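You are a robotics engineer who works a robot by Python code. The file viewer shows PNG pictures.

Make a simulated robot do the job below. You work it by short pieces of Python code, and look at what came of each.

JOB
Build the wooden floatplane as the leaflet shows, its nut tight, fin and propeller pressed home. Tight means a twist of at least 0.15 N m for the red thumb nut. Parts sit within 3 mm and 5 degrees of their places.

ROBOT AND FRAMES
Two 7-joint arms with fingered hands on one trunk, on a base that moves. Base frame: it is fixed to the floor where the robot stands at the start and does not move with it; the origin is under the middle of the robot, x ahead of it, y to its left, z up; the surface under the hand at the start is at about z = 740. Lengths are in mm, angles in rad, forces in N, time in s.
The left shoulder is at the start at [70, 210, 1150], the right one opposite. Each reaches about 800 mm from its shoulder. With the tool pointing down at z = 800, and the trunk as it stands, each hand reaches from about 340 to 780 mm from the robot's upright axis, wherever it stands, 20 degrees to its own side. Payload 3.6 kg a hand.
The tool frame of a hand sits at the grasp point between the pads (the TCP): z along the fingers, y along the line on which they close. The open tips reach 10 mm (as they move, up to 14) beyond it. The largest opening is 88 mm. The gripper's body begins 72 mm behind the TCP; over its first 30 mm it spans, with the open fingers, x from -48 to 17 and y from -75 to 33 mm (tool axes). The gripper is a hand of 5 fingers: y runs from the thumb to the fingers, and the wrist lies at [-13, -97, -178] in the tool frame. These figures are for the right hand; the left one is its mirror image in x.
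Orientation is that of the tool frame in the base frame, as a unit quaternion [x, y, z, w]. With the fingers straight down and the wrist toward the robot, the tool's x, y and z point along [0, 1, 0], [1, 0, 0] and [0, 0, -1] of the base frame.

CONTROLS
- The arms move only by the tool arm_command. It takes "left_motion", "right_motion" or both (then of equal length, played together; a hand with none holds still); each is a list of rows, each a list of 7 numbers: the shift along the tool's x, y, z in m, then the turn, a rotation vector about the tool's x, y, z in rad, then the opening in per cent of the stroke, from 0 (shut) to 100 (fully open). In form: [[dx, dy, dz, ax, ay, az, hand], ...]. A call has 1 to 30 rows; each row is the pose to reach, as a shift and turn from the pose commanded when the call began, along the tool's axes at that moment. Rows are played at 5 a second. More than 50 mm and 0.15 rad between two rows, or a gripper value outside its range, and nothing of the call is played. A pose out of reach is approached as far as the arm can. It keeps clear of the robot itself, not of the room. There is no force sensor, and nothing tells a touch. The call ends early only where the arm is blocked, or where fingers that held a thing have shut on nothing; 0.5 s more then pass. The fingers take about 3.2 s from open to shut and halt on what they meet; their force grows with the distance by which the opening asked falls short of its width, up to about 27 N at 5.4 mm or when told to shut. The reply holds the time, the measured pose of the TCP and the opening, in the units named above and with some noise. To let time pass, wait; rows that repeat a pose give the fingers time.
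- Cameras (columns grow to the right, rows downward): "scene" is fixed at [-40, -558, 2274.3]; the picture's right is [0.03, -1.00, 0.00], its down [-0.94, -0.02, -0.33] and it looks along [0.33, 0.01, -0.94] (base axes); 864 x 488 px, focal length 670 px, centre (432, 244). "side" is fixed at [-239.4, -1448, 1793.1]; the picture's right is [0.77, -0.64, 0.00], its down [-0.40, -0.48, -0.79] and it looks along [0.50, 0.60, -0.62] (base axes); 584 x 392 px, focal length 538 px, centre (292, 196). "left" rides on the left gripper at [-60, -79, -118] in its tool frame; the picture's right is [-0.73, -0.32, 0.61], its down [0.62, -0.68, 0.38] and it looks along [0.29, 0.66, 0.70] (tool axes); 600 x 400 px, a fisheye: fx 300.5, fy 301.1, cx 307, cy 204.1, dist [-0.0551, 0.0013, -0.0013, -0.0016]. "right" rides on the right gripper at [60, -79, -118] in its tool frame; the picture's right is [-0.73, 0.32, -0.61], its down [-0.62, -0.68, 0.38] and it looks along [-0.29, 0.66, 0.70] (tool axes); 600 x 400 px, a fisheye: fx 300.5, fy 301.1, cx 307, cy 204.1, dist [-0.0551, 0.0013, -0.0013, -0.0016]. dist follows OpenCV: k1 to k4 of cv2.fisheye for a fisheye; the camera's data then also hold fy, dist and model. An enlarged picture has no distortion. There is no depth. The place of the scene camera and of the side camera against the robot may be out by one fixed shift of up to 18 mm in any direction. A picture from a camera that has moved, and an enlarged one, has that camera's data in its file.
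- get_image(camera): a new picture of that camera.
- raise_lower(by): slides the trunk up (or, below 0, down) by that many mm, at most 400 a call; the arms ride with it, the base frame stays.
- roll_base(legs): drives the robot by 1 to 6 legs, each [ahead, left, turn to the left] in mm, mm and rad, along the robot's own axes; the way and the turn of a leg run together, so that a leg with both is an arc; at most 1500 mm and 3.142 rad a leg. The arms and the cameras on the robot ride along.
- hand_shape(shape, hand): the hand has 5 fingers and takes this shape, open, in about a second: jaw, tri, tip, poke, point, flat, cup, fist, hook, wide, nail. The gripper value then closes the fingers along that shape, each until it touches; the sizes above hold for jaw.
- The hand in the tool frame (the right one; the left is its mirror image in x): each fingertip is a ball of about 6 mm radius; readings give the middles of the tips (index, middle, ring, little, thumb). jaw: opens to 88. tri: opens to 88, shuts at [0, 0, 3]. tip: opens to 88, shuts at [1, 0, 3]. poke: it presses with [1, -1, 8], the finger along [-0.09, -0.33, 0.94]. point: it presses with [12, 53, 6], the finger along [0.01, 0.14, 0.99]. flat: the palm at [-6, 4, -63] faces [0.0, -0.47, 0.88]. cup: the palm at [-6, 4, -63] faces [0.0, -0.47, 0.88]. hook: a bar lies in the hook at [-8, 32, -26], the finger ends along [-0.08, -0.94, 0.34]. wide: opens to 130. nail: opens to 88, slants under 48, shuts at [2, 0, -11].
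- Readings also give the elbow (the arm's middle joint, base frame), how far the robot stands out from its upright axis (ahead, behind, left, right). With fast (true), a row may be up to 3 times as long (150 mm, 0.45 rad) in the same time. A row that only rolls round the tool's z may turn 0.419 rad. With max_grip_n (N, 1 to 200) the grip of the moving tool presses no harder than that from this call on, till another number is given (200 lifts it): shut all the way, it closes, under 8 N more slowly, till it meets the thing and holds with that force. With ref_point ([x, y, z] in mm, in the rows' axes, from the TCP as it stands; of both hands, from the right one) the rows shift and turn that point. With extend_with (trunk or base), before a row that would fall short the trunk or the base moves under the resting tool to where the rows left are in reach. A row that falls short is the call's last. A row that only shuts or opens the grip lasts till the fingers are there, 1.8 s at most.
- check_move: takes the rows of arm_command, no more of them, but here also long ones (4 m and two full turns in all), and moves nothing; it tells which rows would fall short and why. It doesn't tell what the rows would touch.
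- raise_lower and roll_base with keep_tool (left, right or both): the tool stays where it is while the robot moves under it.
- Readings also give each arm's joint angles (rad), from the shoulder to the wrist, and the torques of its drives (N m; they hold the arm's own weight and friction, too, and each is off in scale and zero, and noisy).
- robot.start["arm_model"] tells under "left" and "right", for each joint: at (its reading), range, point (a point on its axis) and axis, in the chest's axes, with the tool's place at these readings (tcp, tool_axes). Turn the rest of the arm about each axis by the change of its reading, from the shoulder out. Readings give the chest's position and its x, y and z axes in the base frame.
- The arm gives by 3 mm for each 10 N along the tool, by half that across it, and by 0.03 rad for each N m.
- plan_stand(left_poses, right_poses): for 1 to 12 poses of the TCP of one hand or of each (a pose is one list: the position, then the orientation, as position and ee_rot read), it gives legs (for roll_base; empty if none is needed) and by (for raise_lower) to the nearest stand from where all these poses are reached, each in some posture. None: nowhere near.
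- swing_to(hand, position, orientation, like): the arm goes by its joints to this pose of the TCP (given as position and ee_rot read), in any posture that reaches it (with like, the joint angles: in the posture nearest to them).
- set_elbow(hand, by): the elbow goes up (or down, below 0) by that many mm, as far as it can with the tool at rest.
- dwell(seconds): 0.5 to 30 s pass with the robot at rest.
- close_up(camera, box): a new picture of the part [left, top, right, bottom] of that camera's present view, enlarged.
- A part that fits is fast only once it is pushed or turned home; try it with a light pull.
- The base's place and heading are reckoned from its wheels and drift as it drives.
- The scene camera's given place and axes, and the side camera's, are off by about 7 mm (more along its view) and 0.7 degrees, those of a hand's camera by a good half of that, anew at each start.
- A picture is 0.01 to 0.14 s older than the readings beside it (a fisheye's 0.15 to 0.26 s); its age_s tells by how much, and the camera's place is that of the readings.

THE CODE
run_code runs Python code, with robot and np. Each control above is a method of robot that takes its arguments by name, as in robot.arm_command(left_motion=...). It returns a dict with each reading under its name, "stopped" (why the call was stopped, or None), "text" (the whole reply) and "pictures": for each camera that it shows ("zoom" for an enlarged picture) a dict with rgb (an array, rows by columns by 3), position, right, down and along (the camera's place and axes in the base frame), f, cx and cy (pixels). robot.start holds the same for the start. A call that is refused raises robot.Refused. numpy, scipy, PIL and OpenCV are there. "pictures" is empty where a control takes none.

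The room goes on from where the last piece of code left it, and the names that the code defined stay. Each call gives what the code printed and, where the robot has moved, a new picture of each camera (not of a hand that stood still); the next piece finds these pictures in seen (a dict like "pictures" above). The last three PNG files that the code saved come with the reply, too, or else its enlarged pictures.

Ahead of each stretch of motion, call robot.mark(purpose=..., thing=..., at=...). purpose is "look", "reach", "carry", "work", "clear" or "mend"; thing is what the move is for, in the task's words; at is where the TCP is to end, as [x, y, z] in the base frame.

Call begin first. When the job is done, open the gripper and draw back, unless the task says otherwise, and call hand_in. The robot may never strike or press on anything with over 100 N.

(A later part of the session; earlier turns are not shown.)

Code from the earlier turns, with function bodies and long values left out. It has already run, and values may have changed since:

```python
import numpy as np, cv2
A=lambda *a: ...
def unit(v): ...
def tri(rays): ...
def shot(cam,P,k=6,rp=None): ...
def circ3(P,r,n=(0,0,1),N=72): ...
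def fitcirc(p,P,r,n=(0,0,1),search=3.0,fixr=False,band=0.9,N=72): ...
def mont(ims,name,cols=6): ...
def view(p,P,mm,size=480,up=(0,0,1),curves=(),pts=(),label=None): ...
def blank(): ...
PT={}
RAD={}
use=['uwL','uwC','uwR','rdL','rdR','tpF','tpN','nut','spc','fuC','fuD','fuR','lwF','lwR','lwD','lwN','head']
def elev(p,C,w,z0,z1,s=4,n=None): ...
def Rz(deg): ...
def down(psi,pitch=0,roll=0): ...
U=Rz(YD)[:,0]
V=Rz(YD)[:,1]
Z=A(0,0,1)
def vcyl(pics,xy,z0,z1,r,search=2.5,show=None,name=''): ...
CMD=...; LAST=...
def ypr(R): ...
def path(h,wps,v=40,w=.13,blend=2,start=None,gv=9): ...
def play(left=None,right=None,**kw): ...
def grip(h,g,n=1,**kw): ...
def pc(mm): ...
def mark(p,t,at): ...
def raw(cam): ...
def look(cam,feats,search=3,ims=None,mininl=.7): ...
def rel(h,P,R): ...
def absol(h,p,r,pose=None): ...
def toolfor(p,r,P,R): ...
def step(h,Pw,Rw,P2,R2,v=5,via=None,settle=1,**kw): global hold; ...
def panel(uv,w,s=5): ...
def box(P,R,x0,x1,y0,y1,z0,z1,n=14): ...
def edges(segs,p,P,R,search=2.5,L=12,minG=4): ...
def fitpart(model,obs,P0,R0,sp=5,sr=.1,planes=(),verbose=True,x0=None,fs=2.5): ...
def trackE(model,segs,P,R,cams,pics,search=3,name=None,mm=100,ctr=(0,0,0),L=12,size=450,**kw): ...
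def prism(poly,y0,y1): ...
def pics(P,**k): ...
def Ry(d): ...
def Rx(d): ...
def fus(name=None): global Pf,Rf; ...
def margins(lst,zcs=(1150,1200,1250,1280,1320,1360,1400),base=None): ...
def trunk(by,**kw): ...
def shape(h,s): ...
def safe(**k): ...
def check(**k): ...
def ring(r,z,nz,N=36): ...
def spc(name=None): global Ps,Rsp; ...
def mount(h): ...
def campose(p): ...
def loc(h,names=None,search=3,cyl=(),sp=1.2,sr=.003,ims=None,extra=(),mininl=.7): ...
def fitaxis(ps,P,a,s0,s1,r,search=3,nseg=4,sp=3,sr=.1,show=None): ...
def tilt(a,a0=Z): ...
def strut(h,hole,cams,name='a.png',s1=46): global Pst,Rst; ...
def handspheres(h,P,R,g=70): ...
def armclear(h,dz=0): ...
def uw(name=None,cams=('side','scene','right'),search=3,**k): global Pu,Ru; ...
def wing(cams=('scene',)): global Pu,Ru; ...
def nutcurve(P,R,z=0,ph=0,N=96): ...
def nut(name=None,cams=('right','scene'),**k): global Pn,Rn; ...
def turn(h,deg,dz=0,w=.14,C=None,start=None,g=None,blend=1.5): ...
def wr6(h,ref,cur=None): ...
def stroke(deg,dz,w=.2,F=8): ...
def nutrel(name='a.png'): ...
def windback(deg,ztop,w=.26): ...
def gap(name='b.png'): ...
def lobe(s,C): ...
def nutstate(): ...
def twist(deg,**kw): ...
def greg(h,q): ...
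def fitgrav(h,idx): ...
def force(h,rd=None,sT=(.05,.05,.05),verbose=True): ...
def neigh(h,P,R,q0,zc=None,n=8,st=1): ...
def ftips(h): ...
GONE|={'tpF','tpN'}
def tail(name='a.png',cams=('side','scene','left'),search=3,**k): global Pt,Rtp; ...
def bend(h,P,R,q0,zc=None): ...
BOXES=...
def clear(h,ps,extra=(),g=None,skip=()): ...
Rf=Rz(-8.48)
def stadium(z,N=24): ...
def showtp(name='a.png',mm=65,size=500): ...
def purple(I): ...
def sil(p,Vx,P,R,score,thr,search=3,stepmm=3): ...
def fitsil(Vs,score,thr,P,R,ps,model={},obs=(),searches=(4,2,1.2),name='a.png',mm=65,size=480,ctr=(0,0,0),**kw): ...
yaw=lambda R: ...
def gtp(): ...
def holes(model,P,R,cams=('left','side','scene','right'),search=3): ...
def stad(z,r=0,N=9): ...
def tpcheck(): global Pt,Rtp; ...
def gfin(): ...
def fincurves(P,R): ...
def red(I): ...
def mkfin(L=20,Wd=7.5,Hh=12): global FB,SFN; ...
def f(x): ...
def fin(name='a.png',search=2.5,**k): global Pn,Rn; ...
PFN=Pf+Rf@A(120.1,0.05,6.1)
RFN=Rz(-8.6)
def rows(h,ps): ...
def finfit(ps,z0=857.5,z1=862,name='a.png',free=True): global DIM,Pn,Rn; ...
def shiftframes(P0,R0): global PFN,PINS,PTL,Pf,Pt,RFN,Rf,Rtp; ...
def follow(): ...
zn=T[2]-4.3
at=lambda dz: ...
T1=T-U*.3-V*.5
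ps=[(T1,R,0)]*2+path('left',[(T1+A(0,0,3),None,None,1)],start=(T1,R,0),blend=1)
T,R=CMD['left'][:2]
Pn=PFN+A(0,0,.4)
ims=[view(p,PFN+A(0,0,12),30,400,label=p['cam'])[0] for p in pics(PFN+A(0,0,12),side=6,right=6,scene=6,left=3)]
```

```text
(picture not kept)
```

```python
ims=[];Hd=PT['head'].copy();print(Hd,RAD['head'])
xy=vcyl(pics(Hd-A(0,0,25),side=6,scene=6,right=6),Hd,768,778,12,2,show=ims,name='pilot')
ims.append(elev(shot('right',Hd-A(0,0,20),6),Hd,50,750,815,s=6));mont(ims,'b.png')
BOXES['fin']=(100,144,-8,8,856,911)
T,R=CMD['left'][:2];mark('clear','fin',T+A(0,0,38));grip('left',pc(30),max_grip_n=6)
CMD['left'][0]=CMD['left'][0]+A(-.5,0,-1.5);T=CMD['left'][0]
G=Hd+A(0,0,2.5);Rg=down(15);H=G+A(0,0,32);mark('reach','pilot',G)
ps=path('left',[(T+A(0,0,40),None,pc(38),12),(T+A(0,0,42)+V*50+U*5,down(-75),None,25),(H+A(0,0,15),down(10),pc(42),32),(H,Rg,pc(42),10)],w=.14)
clear('left',ps,extra=[((0,25,3),12)]);safe(left=ps+[ps[-1]])
loc('left',['head'],search=5,sp=2.5)
tips=ftips('left')[[0,1,4]];print((tips-Hd)@Rg)
mont([view(p,Hd+A(0,0,10),45,400,pts=tips,label=p['cam'])[0] for p in pics(Hd+A(0,0,10),left=2.5,side=6,right=6)],'a.png');blank()
```

```text
[638.72 -58.71 796.53] 11.6
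pilot [638.18 -59.26] res [-0.18  0.02  0.16] r [11.65 12.53 11.65]
left P [ 557.31 -341.23  891.05] ypr [-97.81   2.02  -2.74] err [-0.35 -0.98 -2.17] [ 0.22  0.07 -0.05] w 29.8 q [ 1.27  0.76 -1.75  1.05  2.33 -1.08 -1.61] zc 1263.9 t 331.2
clear {'fus': (30.0, 0, 8), 'pins': (22.1, 0, 8), 'fin': (4.2, 0, 7)}
check 22 every row is in reach
left P [637.82 -58.86 830.75] ypr [15.2  -0.03  0.41] err [-0.9  -0.15 -0.28] [0.39 0.13 0.2 ] w 41.4 q [ 1.31  0.86 -2.27  0.79  1.76 -0.21  0.53] zc 1265.9 t 336.7
left loc [0.14 0.83 0.49] [ 0. -0.  0.] res 0.0 head
[[ -5.74  26.25 -31.99]
 [  7.56  27.45 -31.39]
 [  1.36 -27.35 -31.89]]
at 337 s; pictures: scene, left, side, b.png, a.png, z.png
```

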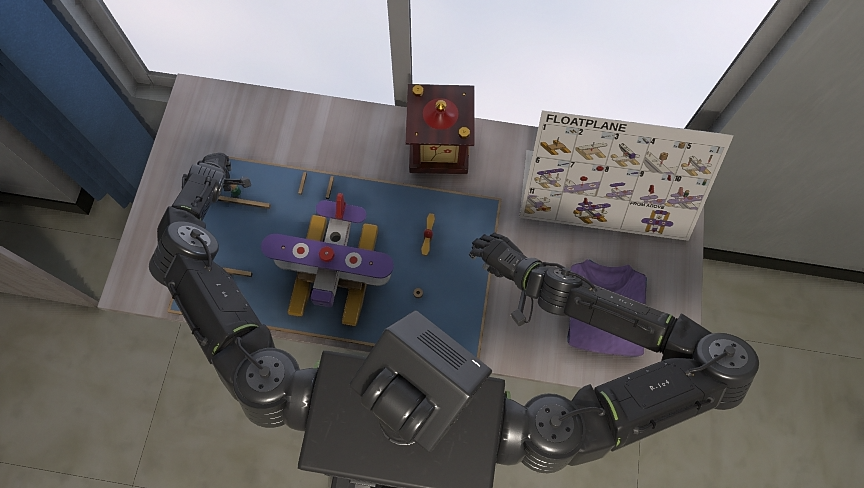

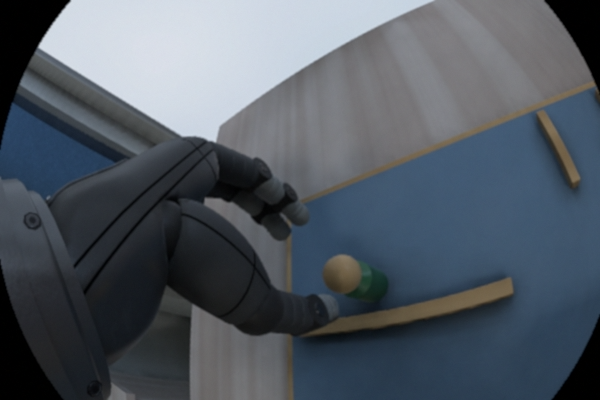

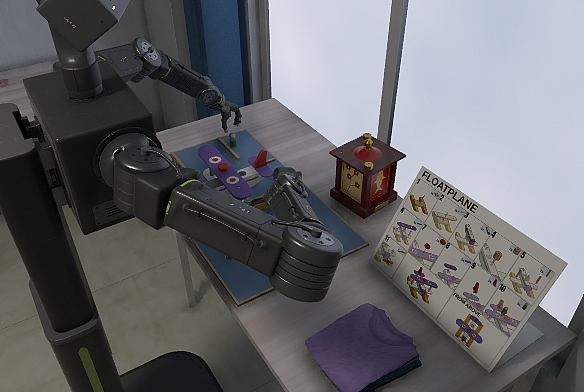

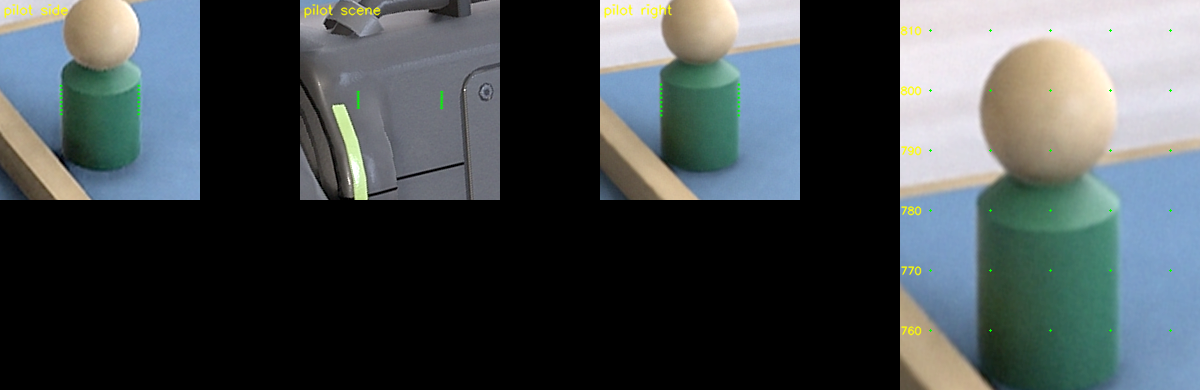

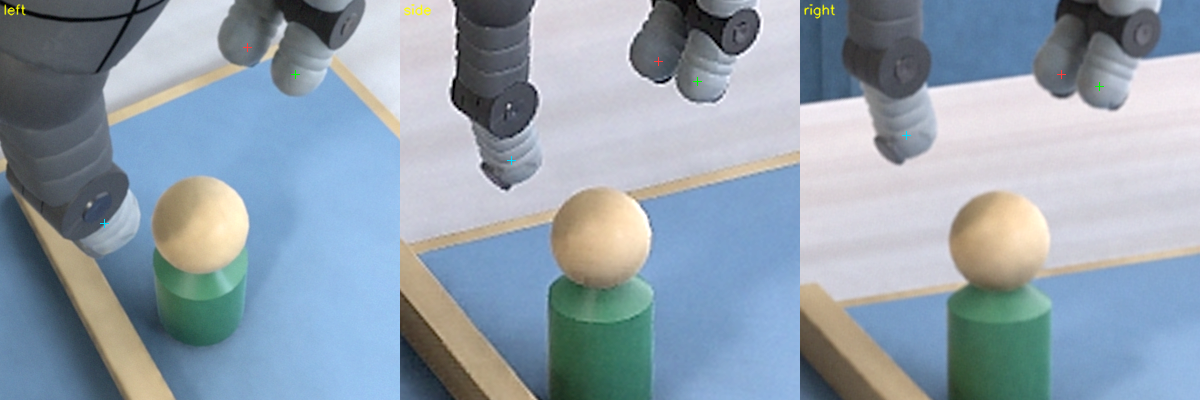

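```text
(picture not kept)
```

```python
G=Hd+A(0,0,2.0)-Rg[:,1]*.3
ps=path('left',[(G+A(0,0,6),Rg,pc(35),9),(G,Rg,pc(31),4)]);safe(left=ps+[(G,Rg,0)]*2,max_grip_n=7)
tips=ftips('left')[[0,1,4]];print((tips-Hd)@Rg)
def pilot(name='a.png',s0=6,s1=26,**k):
    global Pp,ap
    ims=[];Pp,ap=fitaxis(pics(Pp+ap*15,**k),Pp,ap,s0,s1,11.7,search=3,nseg=3,show=ims);mont(ims,name)
Pp=A(Hd[0],Hd[1],753.3);ap=Z.copy();pilot('b.png',left=3,side=6,right=6,scene=6)
mont([view(p,Hd,45,400,pts=tips,label=p['cam'])[0] for p in pics(Hd,left=2.5,side=6,right=6)],'a.png');blank()
```

```text
check 9 every row is in reach
left P [637.52 -59.25 799.15] ypr [15.2  -0.12  0.34] err [-0.91 -0.47  0.62] [0.3 0.2 0.2] w 16.7 q [ 1.1   0.8  -1.99  0.59  1.85 -0.25  0.28] zc 1265.6 t 340.3
[[ -7.4  11.5   1.7]
 [  7.1  11.6   0.3]
 [ -0.3 -16.4   0.3]]
axis [641.58 -56.86 753.3 ] dir [-8.65  3.72 99.56] n {'right': 3, 'side': 3, 'left': 1, 'scene': 1} res 0.88 sd [0.89 0.54]
at 340 s; pictures: scene, left, side, b.png, a.png, z.png
```

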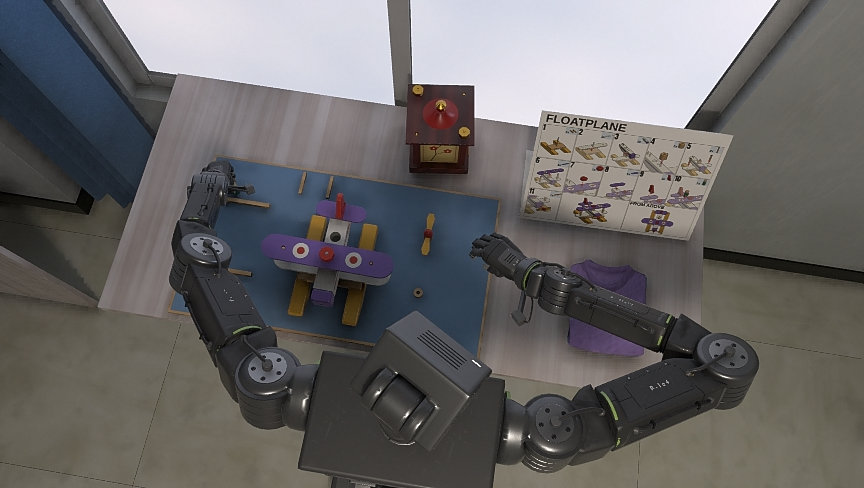

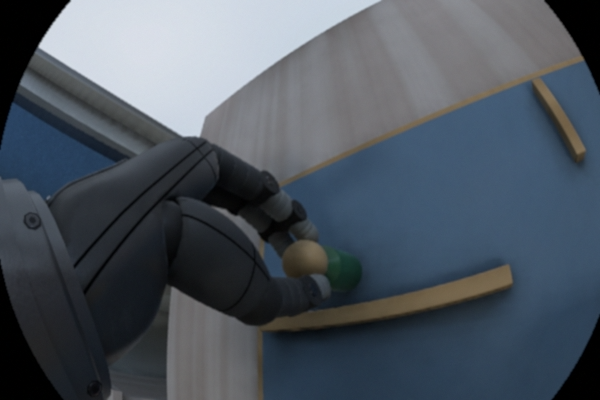

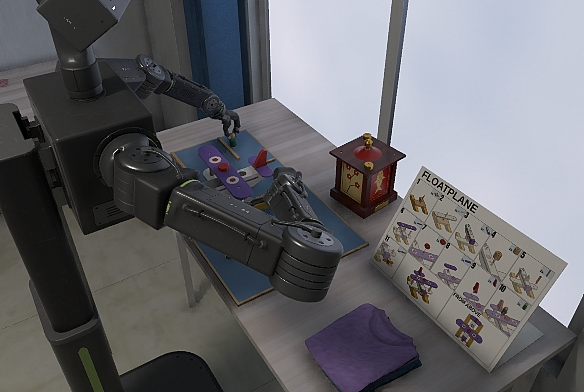

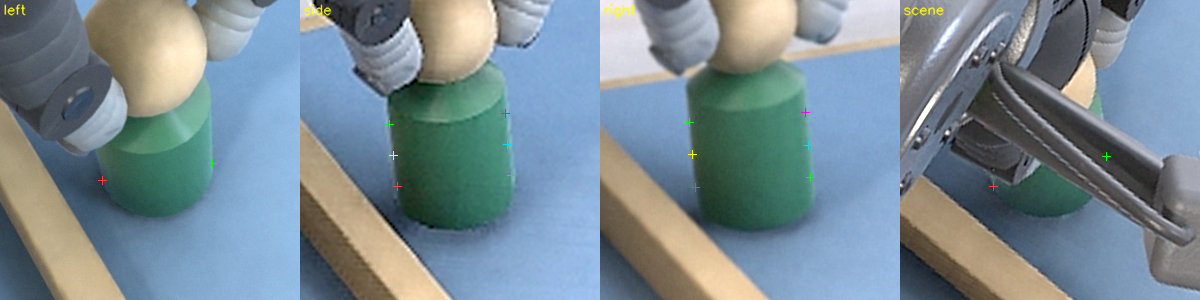

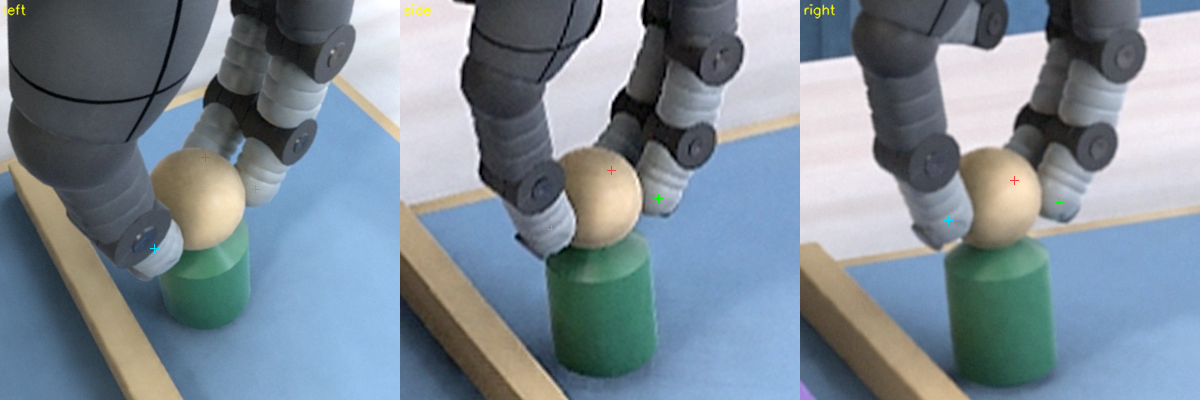

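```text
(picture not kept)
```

```python
T0,R0=CMD['left'][:2];ap=unit(Z-.085*R0[:,1]);Pp=Hd-R0[:,1]*1.2+A(0,0,.9)-ap*43.4;Rp=tilt(ap);hold=rel('left',Pp,Rp)
CK=PT['aC'].copy();T,R=toolfor(*hold,CK+A(0,0,7),Rz(-100));print(T,ypr(R))
ps=path('left',[(T0+A(0,0,22),None,None,9),(T0+A(0,0,75)-V*35-U*15,down(0),None,22),(T+V*70+A(0,0,32),down(-68,-4),None,28),(T+A(0,0,14),R,None,20),(T,R,None,6)],w=.14)
clear('left',ps,extra=[((0,2,z),12) for z in(3,20,36,42)],g=20)
mark('carry','pilot',T-A(0,0,26));safe(left=ps+[ps[-1]])
follow();loc('left',[k for k in use if k not in GONE and k not in('head','aC')],search=4,sp=2);GONE|={'head','aC'}
Pp,Rp=absol('left',*hold);ap=Rp[:,2]
pilot('a.png',s0=3,left=3,side=6,right=6,scene=6);print(Rf.T@(Pp-CK))
o=[look(c,{'h':(Pp+ap*43.4,11.6,campose(raw(c))[0]-Pp-ap*43.4)},3,mininl=.35) for c in('left','side','scene','right')];blank()
```

```text
[ 491.61 -331.59  902.04] [-85.    -4.86  -0.  ]
clear {'uw': (16.3, 15, 11), 'nut': (30.0, 17, 10), 'fus': (-3.0, 21, 11), 'pins': (35.0, 20, 10), 'mat': (-6.3, 0, 11), 'fin': (29.4, 21, 8)}
check 23 every row is in reach
left P [ 491.93 -332.54  900.85] ypr [-84.55  -5.05  -0.1 ] err [ 0.32 -0.95 -1.19] [0.19 0.11 0.46] w 15.6 q [ 1.34  1.05 -1.84  1.65  1.93 -0.74 -1.02] zc 1262.7 t 345.9
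scene L[-0.01 -0.03  0.  ] Rt[-0.01 -0.01  0.  ] dL[0.01 0.01 0.  ] dR[0.02 0.01 0.  ]
part P [ 433.94 -321.05  887.  ] yaw,pitch,roll [-8.84  0.   -0.  ] holes 0.02 edges 0/0 sd [0.04 0.04 0.02] [0.01 0.01 0.03]
[  0.76   1.24 887.  ]
left loc [-0.86 -1.57 -0.47] [ 0.   -0.16  0.24] res 0.05 hoN uR udR
axis [ 491.84 -336.7   857.15] dir [-6.91 -0.67 99.76] n {'right': 3, 'side': 3, 'left': 1} res 0.28 sd [1.2  0.71]
[ 1.18 -5.99  6.54]
left 
side h[0.4  1.15 1.73]
scene 
right
at 346 s; pictures: scene, left, side, a.png, z.png
```

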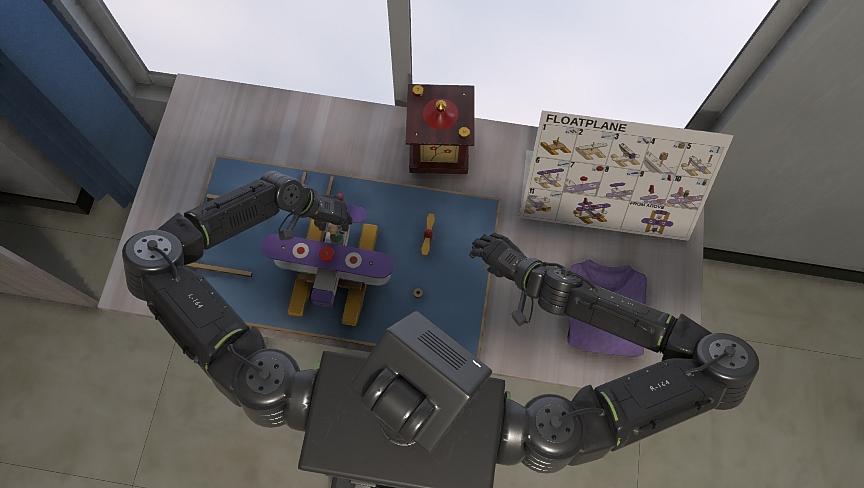

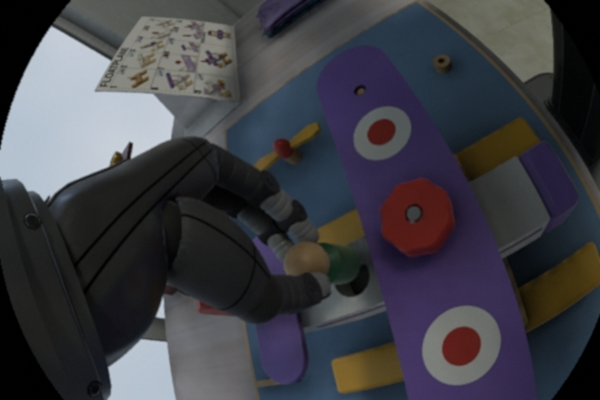

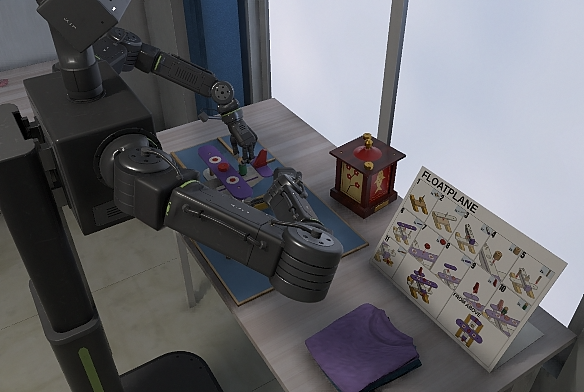

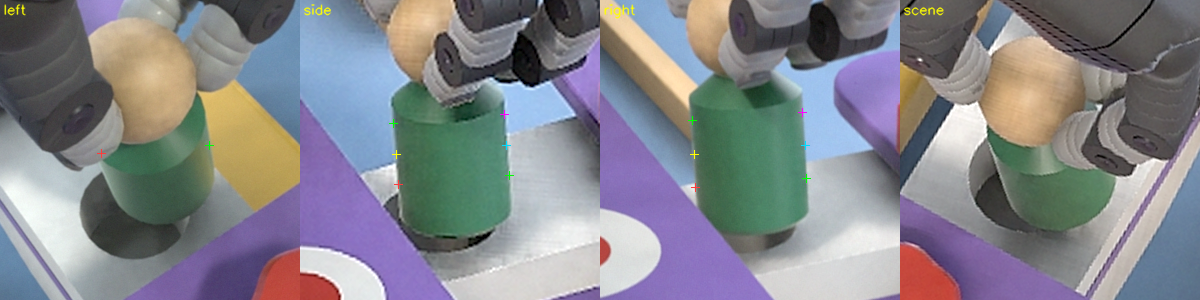

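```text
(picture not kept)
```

```python
def green(I): return (I[...,1]-np.maximum(I[...,0],I[...,2]*.85))/(I.sum(-1)/3+10)
VPL=np.vstack([circ3((0,0,z),r,Z,48) for z,r in((0,11.7),(28,11.7),(33,6))])
def pilot(name='a.png',searches=(6,4,2,1.2),**k):
    global Pp,ap,Rp
    ps=pics(Pp+ap*22,**(k or dict(left=3,side=6,right=6,scene=6)));Rp=tilt(ap);MH={'h':(A(0,0,43.4),11.5)}
    Pp,Rp=fitsil([VPL],green,.2,Pp,Rp,ps,name=None,searches=searches,sp=8,sr=A(.2,.2,.001));ob=[]
    for p in ps:
        c=campose(p)[0];X=Pp+Rp[:,2]*43.4;Q,rr,inl=fitcirc(p,X,11.5,c-X,search=3,fixr=True)
        if inl>.42: ob.append({'h':(c,unit(Q-c),Q)});print(p['cam'],'head',Q-X,round(inl,2))
    Pp,Rp=fitsil([VPL],green,.2,Pp,Rp,ps,MH,ob,name=name,searches=(1.5,1),mm=36,size=380,ctr=(0,0,22),sp=8,sr=A(.2,.2,.001));ap=Rp[:,2];print('rel cockpit',Rf.T@(Pp-CK),Rf.T@ap*57.3)
pilot();blank()
```

```text
part P [ 490.92 -338.46  857.42] yaw,pitch,roll [ 0.23  0.5  -7.53] holes None edges 69/95 sd [0.07 0.09 0.07] [0.34 0.27 0.06]
left head [ 0.06  1.52 -0.76] 0.64
side head [-0.04 -0.48 -0.62] 0.54
right head [-0.31 -0.22 -0.81] 0.64
scene head [-0.03  1.11  0.16] 0.67
part P [ 491.02 -338.47  857.25] yaw,pitch,roll [ 0.23  0.3  -7.99] holes 1.29 edges 68/92 sd [0.07 0.09 0.07] [0.3  0.21 0.06]
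rel cockpit [ 0.62 -7.86  6.63] [-0.87  7.92 56.74]
at 346 s; pictures: a.png, z.png
```

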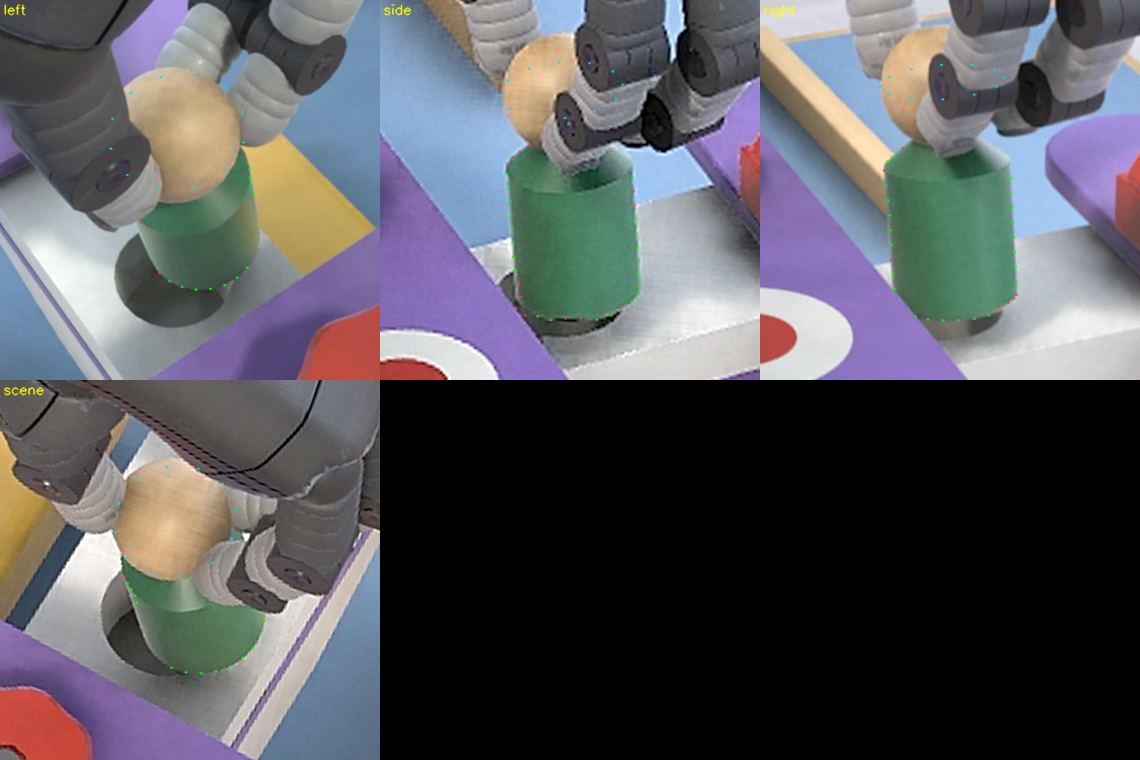

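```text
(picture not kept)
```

```python
ap=unit(Rf@A(-.8,9.1,56.7));Rp=tilt(ap)
Pp,Rp=step('left',Pp,Rp,CK+A(0,0,3),np.eye(3),v=3);ap=Rp[:,2]
loc('left',search=4,sp=1.5);VPL=np.vstack([circ3((0,0,z),r,Z,48) for z,r in((0,11.2),(.6,11.7),(27.7,11.7),(32.2,6))]);pilot();blank();print(LAST['left_fingertips'])
```

```text
left P [ 492.33 -332.94  897.85] ypr [-84.66 -14.19   1.49] err [ 1.46 -0.55 -0.37] [ 0.29  0.06 -0.13] w 13.9 q [ 1.43  0.98 -1.94  1.68  1.72 -0.77 -0.79] zc 1265.3 t 347.1
left loc [ 0.09 -0.01  0.42] [-0.41  0.24  0.09] res 0.03 hoN uR
part P [ 491.9  -332.51  853.76] yaw,pitch,roll [-0.01  1.19 -1.44] holes None edges 61/83 sd [0.08 0.1  0.07] [0.31 0.25 0.06]
left head [-0.56  0.96 -0.63] 0.65
side head [-0.11 -0.49 -0.69] 0.51
right head [-0.32 -0.12 -0.62] 0.53
scene head [-0.21  0.66  0.02] 0.58
part P [ 492.   -332.36  853.53] yaw,pitch,roll [-0.01  0.86 -1.22] holes 0.98 edges 59/83 sd [0.06 0.09 0.08] [0.27 0.15 0.06]
rel cockpit [ 0.71 -1.68  2.91] [ 0.68  1.33 57.28]
[[-7.0, 12.3, 2.4], [8.8, 12.0, 2.6], [20.3, -4.3, -54.9], [30.7, -4.3, -59.1], [0.2, -15.2, 2.8]]
at 347 s; pictures: scene, left, side, a.png, z.png
```

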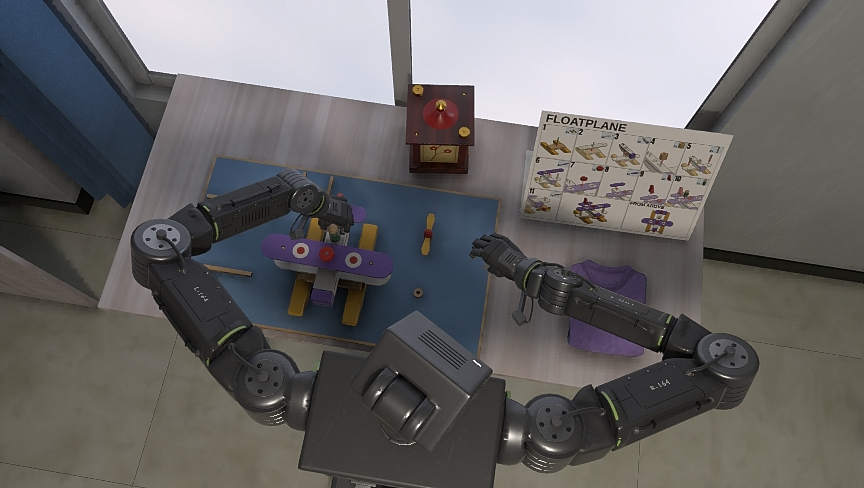

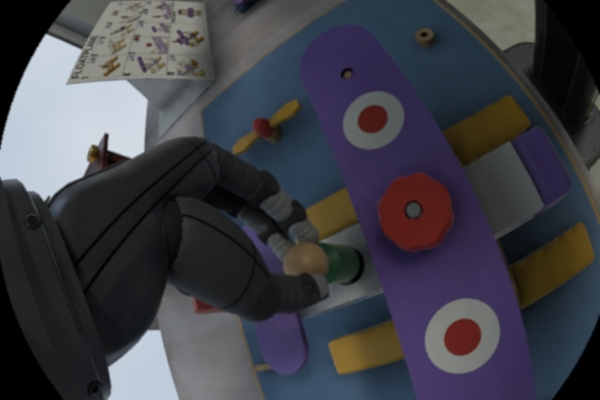

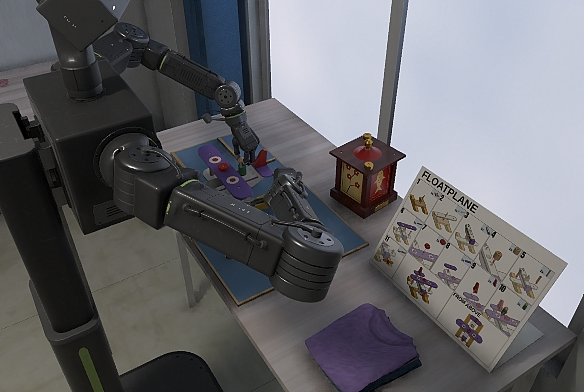

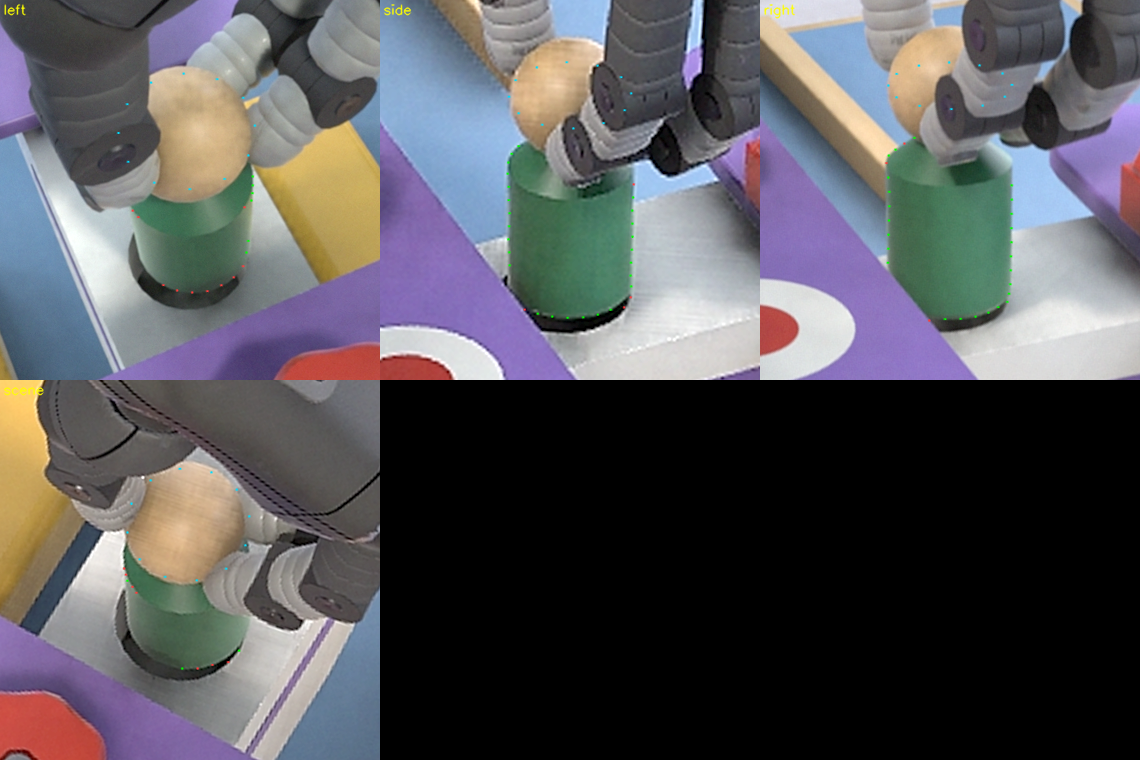

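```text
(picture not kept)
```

```python
Pp,Rp=step('left',Pp,Rp,CK+Rf@A(0,.6,0)+A(0,0,-7),tilt(unit(Rf@A(0,-1.5,57))),v=3.5,via=(0,0,9.3),settle=0);ap=Rp[:,2]
force('left');follow()
ps=pics(Pp+ap*22,left=3,side=6,right=6,scene=6);rs=[]
for p in ps:
    c=campose(p)[0];X=Pp+ap*43;Q,rr,inl=fitcirc(p,X,11.5,c-X,search=3,fixr=True);rs.append((c,unit(Q-c)))
X,e=tri(rs);print(Rf.T@(X-CK),e)
mont([view(p,Pp+ap*22,45,380,label=p['cam'])[0] for p in ps],'a.png');blank()
```

```text
left P [ 490.23 -332.63  887.45] ypr [-84.32 -16.79   2.72] err [ 0.5  -0.45 -1.19] [ 0.69 -0.02 -0.18] w 14.0 q [ 1.43  0.96 -1.96  1.69  1.63 -0.77 -0.71] zc 1265.3 t 348.5
on left hand: F(u,v,z) [-0.07  0.55  0.5 ] T [-0.02  0.    0.02] sd [0.41 0.42 0.87 0.04]
scene L[-0.05 -0.04  0.  ] Rt[-0.06 -0.02  0.  ] dL[-0.03 -0.01  0.  ] dR[-0.01  0.01  0.  ]
part P [ 433.9  -321.07  887.  ] yaw,pitch,roll [-8.84  0.   -0.  ] holes 0.03 edges 0/0 sd [0.04 0.04 0.02] [0.01 0.01 0.03]
[  0.73   1.21 887.  ]
[ 0.25  1.26 35.91] [1.32 1.07 0.52 1.76]
at 348 s; pictures: scene, left, side, a.png, z.png
```

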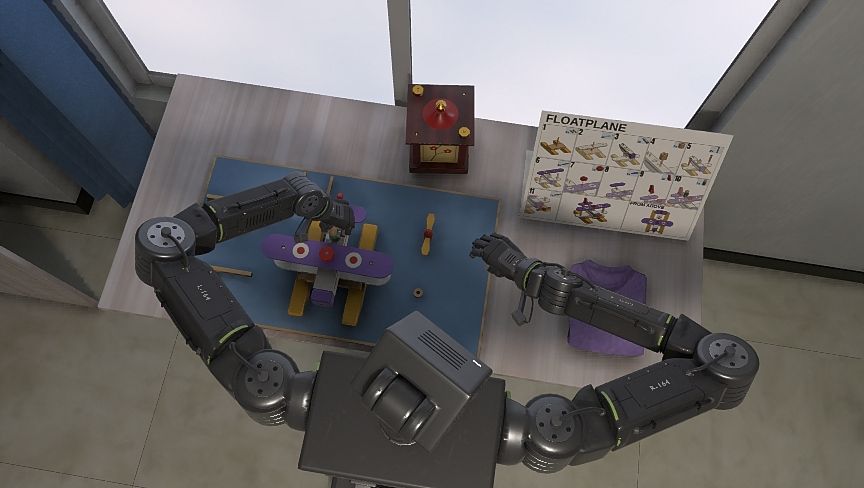

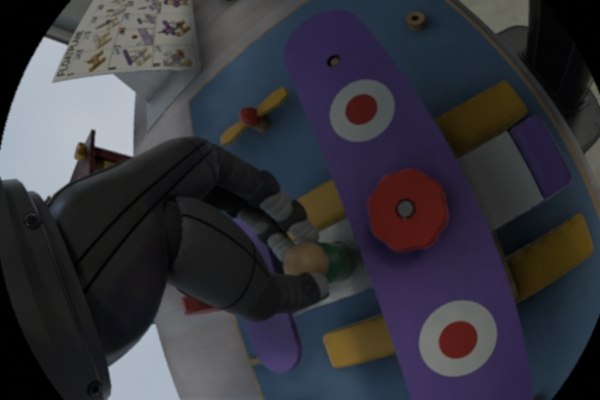

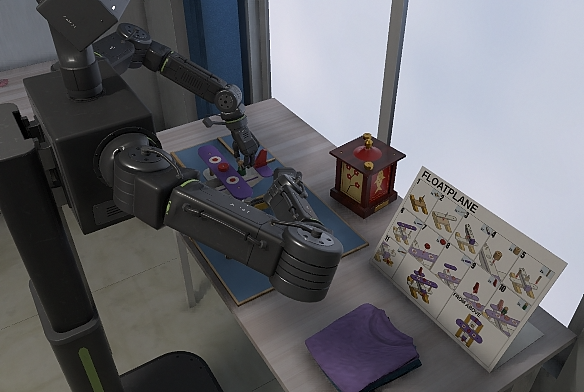

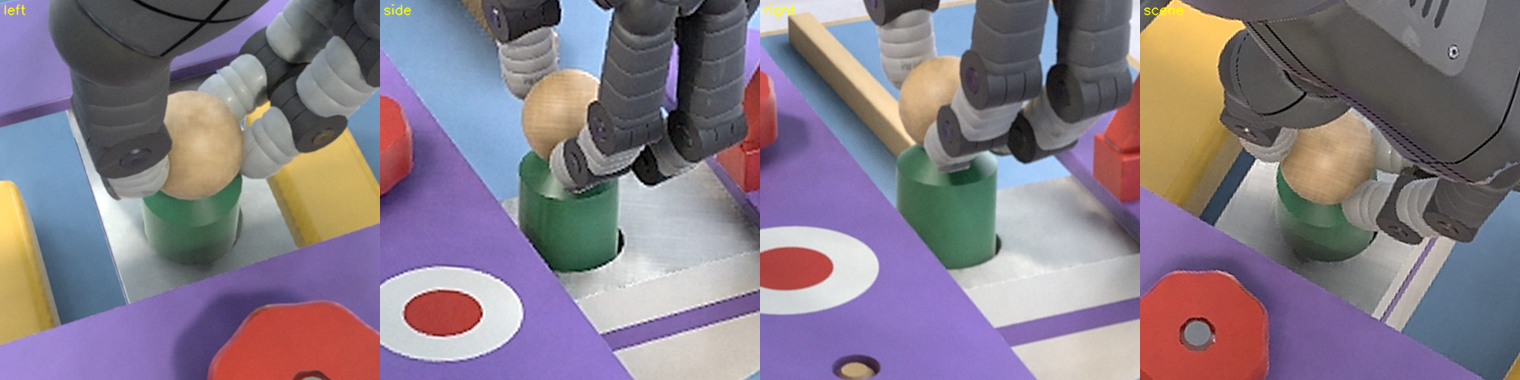

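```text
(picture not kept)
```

```python
T,R=CMD['left'][:2];play(left=path('left',[(T+Rf@A(.4,-.5,-12.5),None,None,3.5)]))
force('left');Pp=Pp+A(0,0,-12.5)
ps=pics(Pp+ap*30,left=3,side=6,right=6,scene=6);rs=[]
for p in ps:
    c=campose(p)[0];X=Pp+ap*43;Q,rr,inl=fitcirc(p,X,11.5,c-X,search=3,fixr=True);rs.append((c,unit(Q-c)))
X,e=tri(rs);print(Rf.T@(X-CK),e)
mont([view(p,Pp+ap*50,55,380,label=p['cam'])[0] for p in ps],'a.png');blank()
```

```text
left P [ 491.33 -333.24  876.05] ypr [-84.45 -16.8    2.58] err [ 1.27 -0.51 -0.09] [ 0.69  0.11 -0.28] w 14.0 q [ 1.4   0.95 -1.96  1.66  1.63 -0.74 -0.73] zc 1265.3 t 349.9
on left hand: F(u,v,z) [-0.78  0.5   2.21] T [ 0.   -0.   -0.01] sd [0.41 0.42 0.88 0.04]
[ 0.55  0.98 23.07] [1.38 1.18 0.47 1.93]
at 350 s; pictures: scene, left, side, a.png, z.png
```

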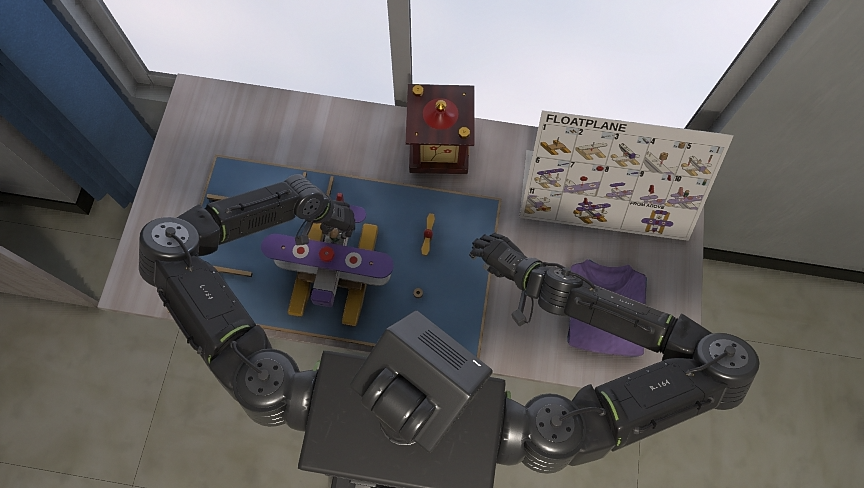

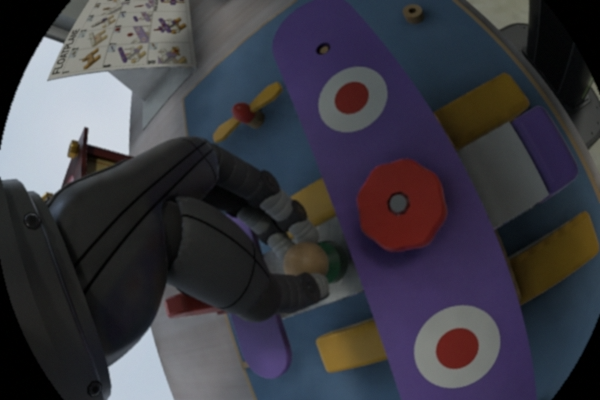

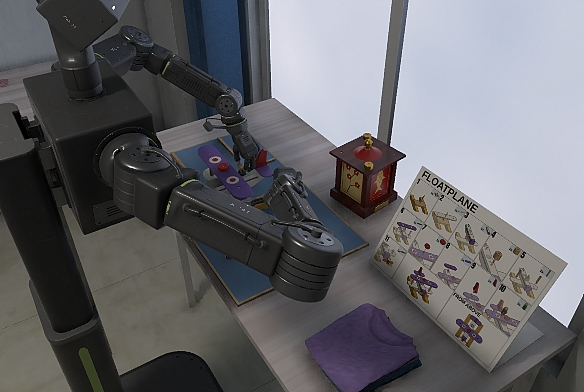

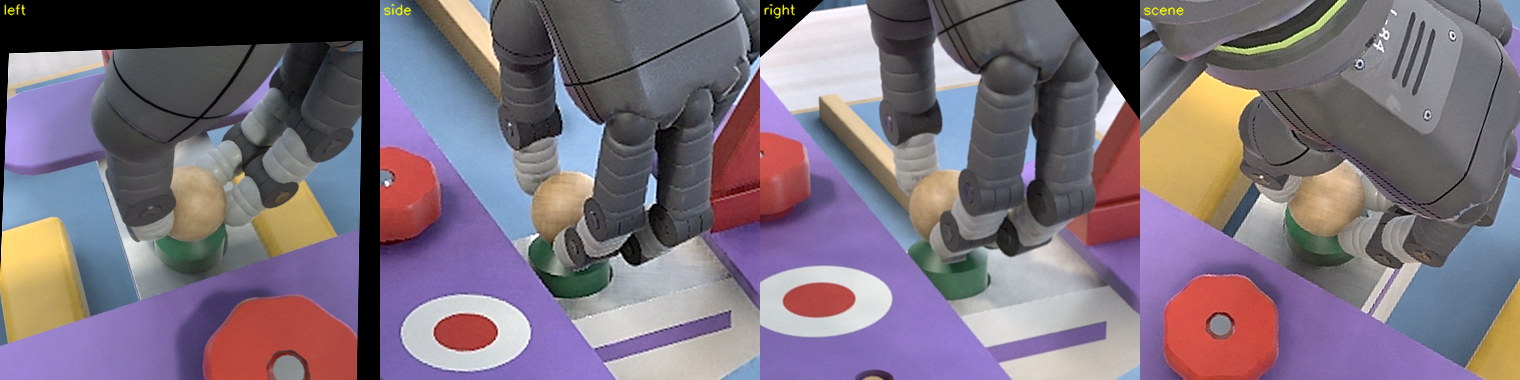

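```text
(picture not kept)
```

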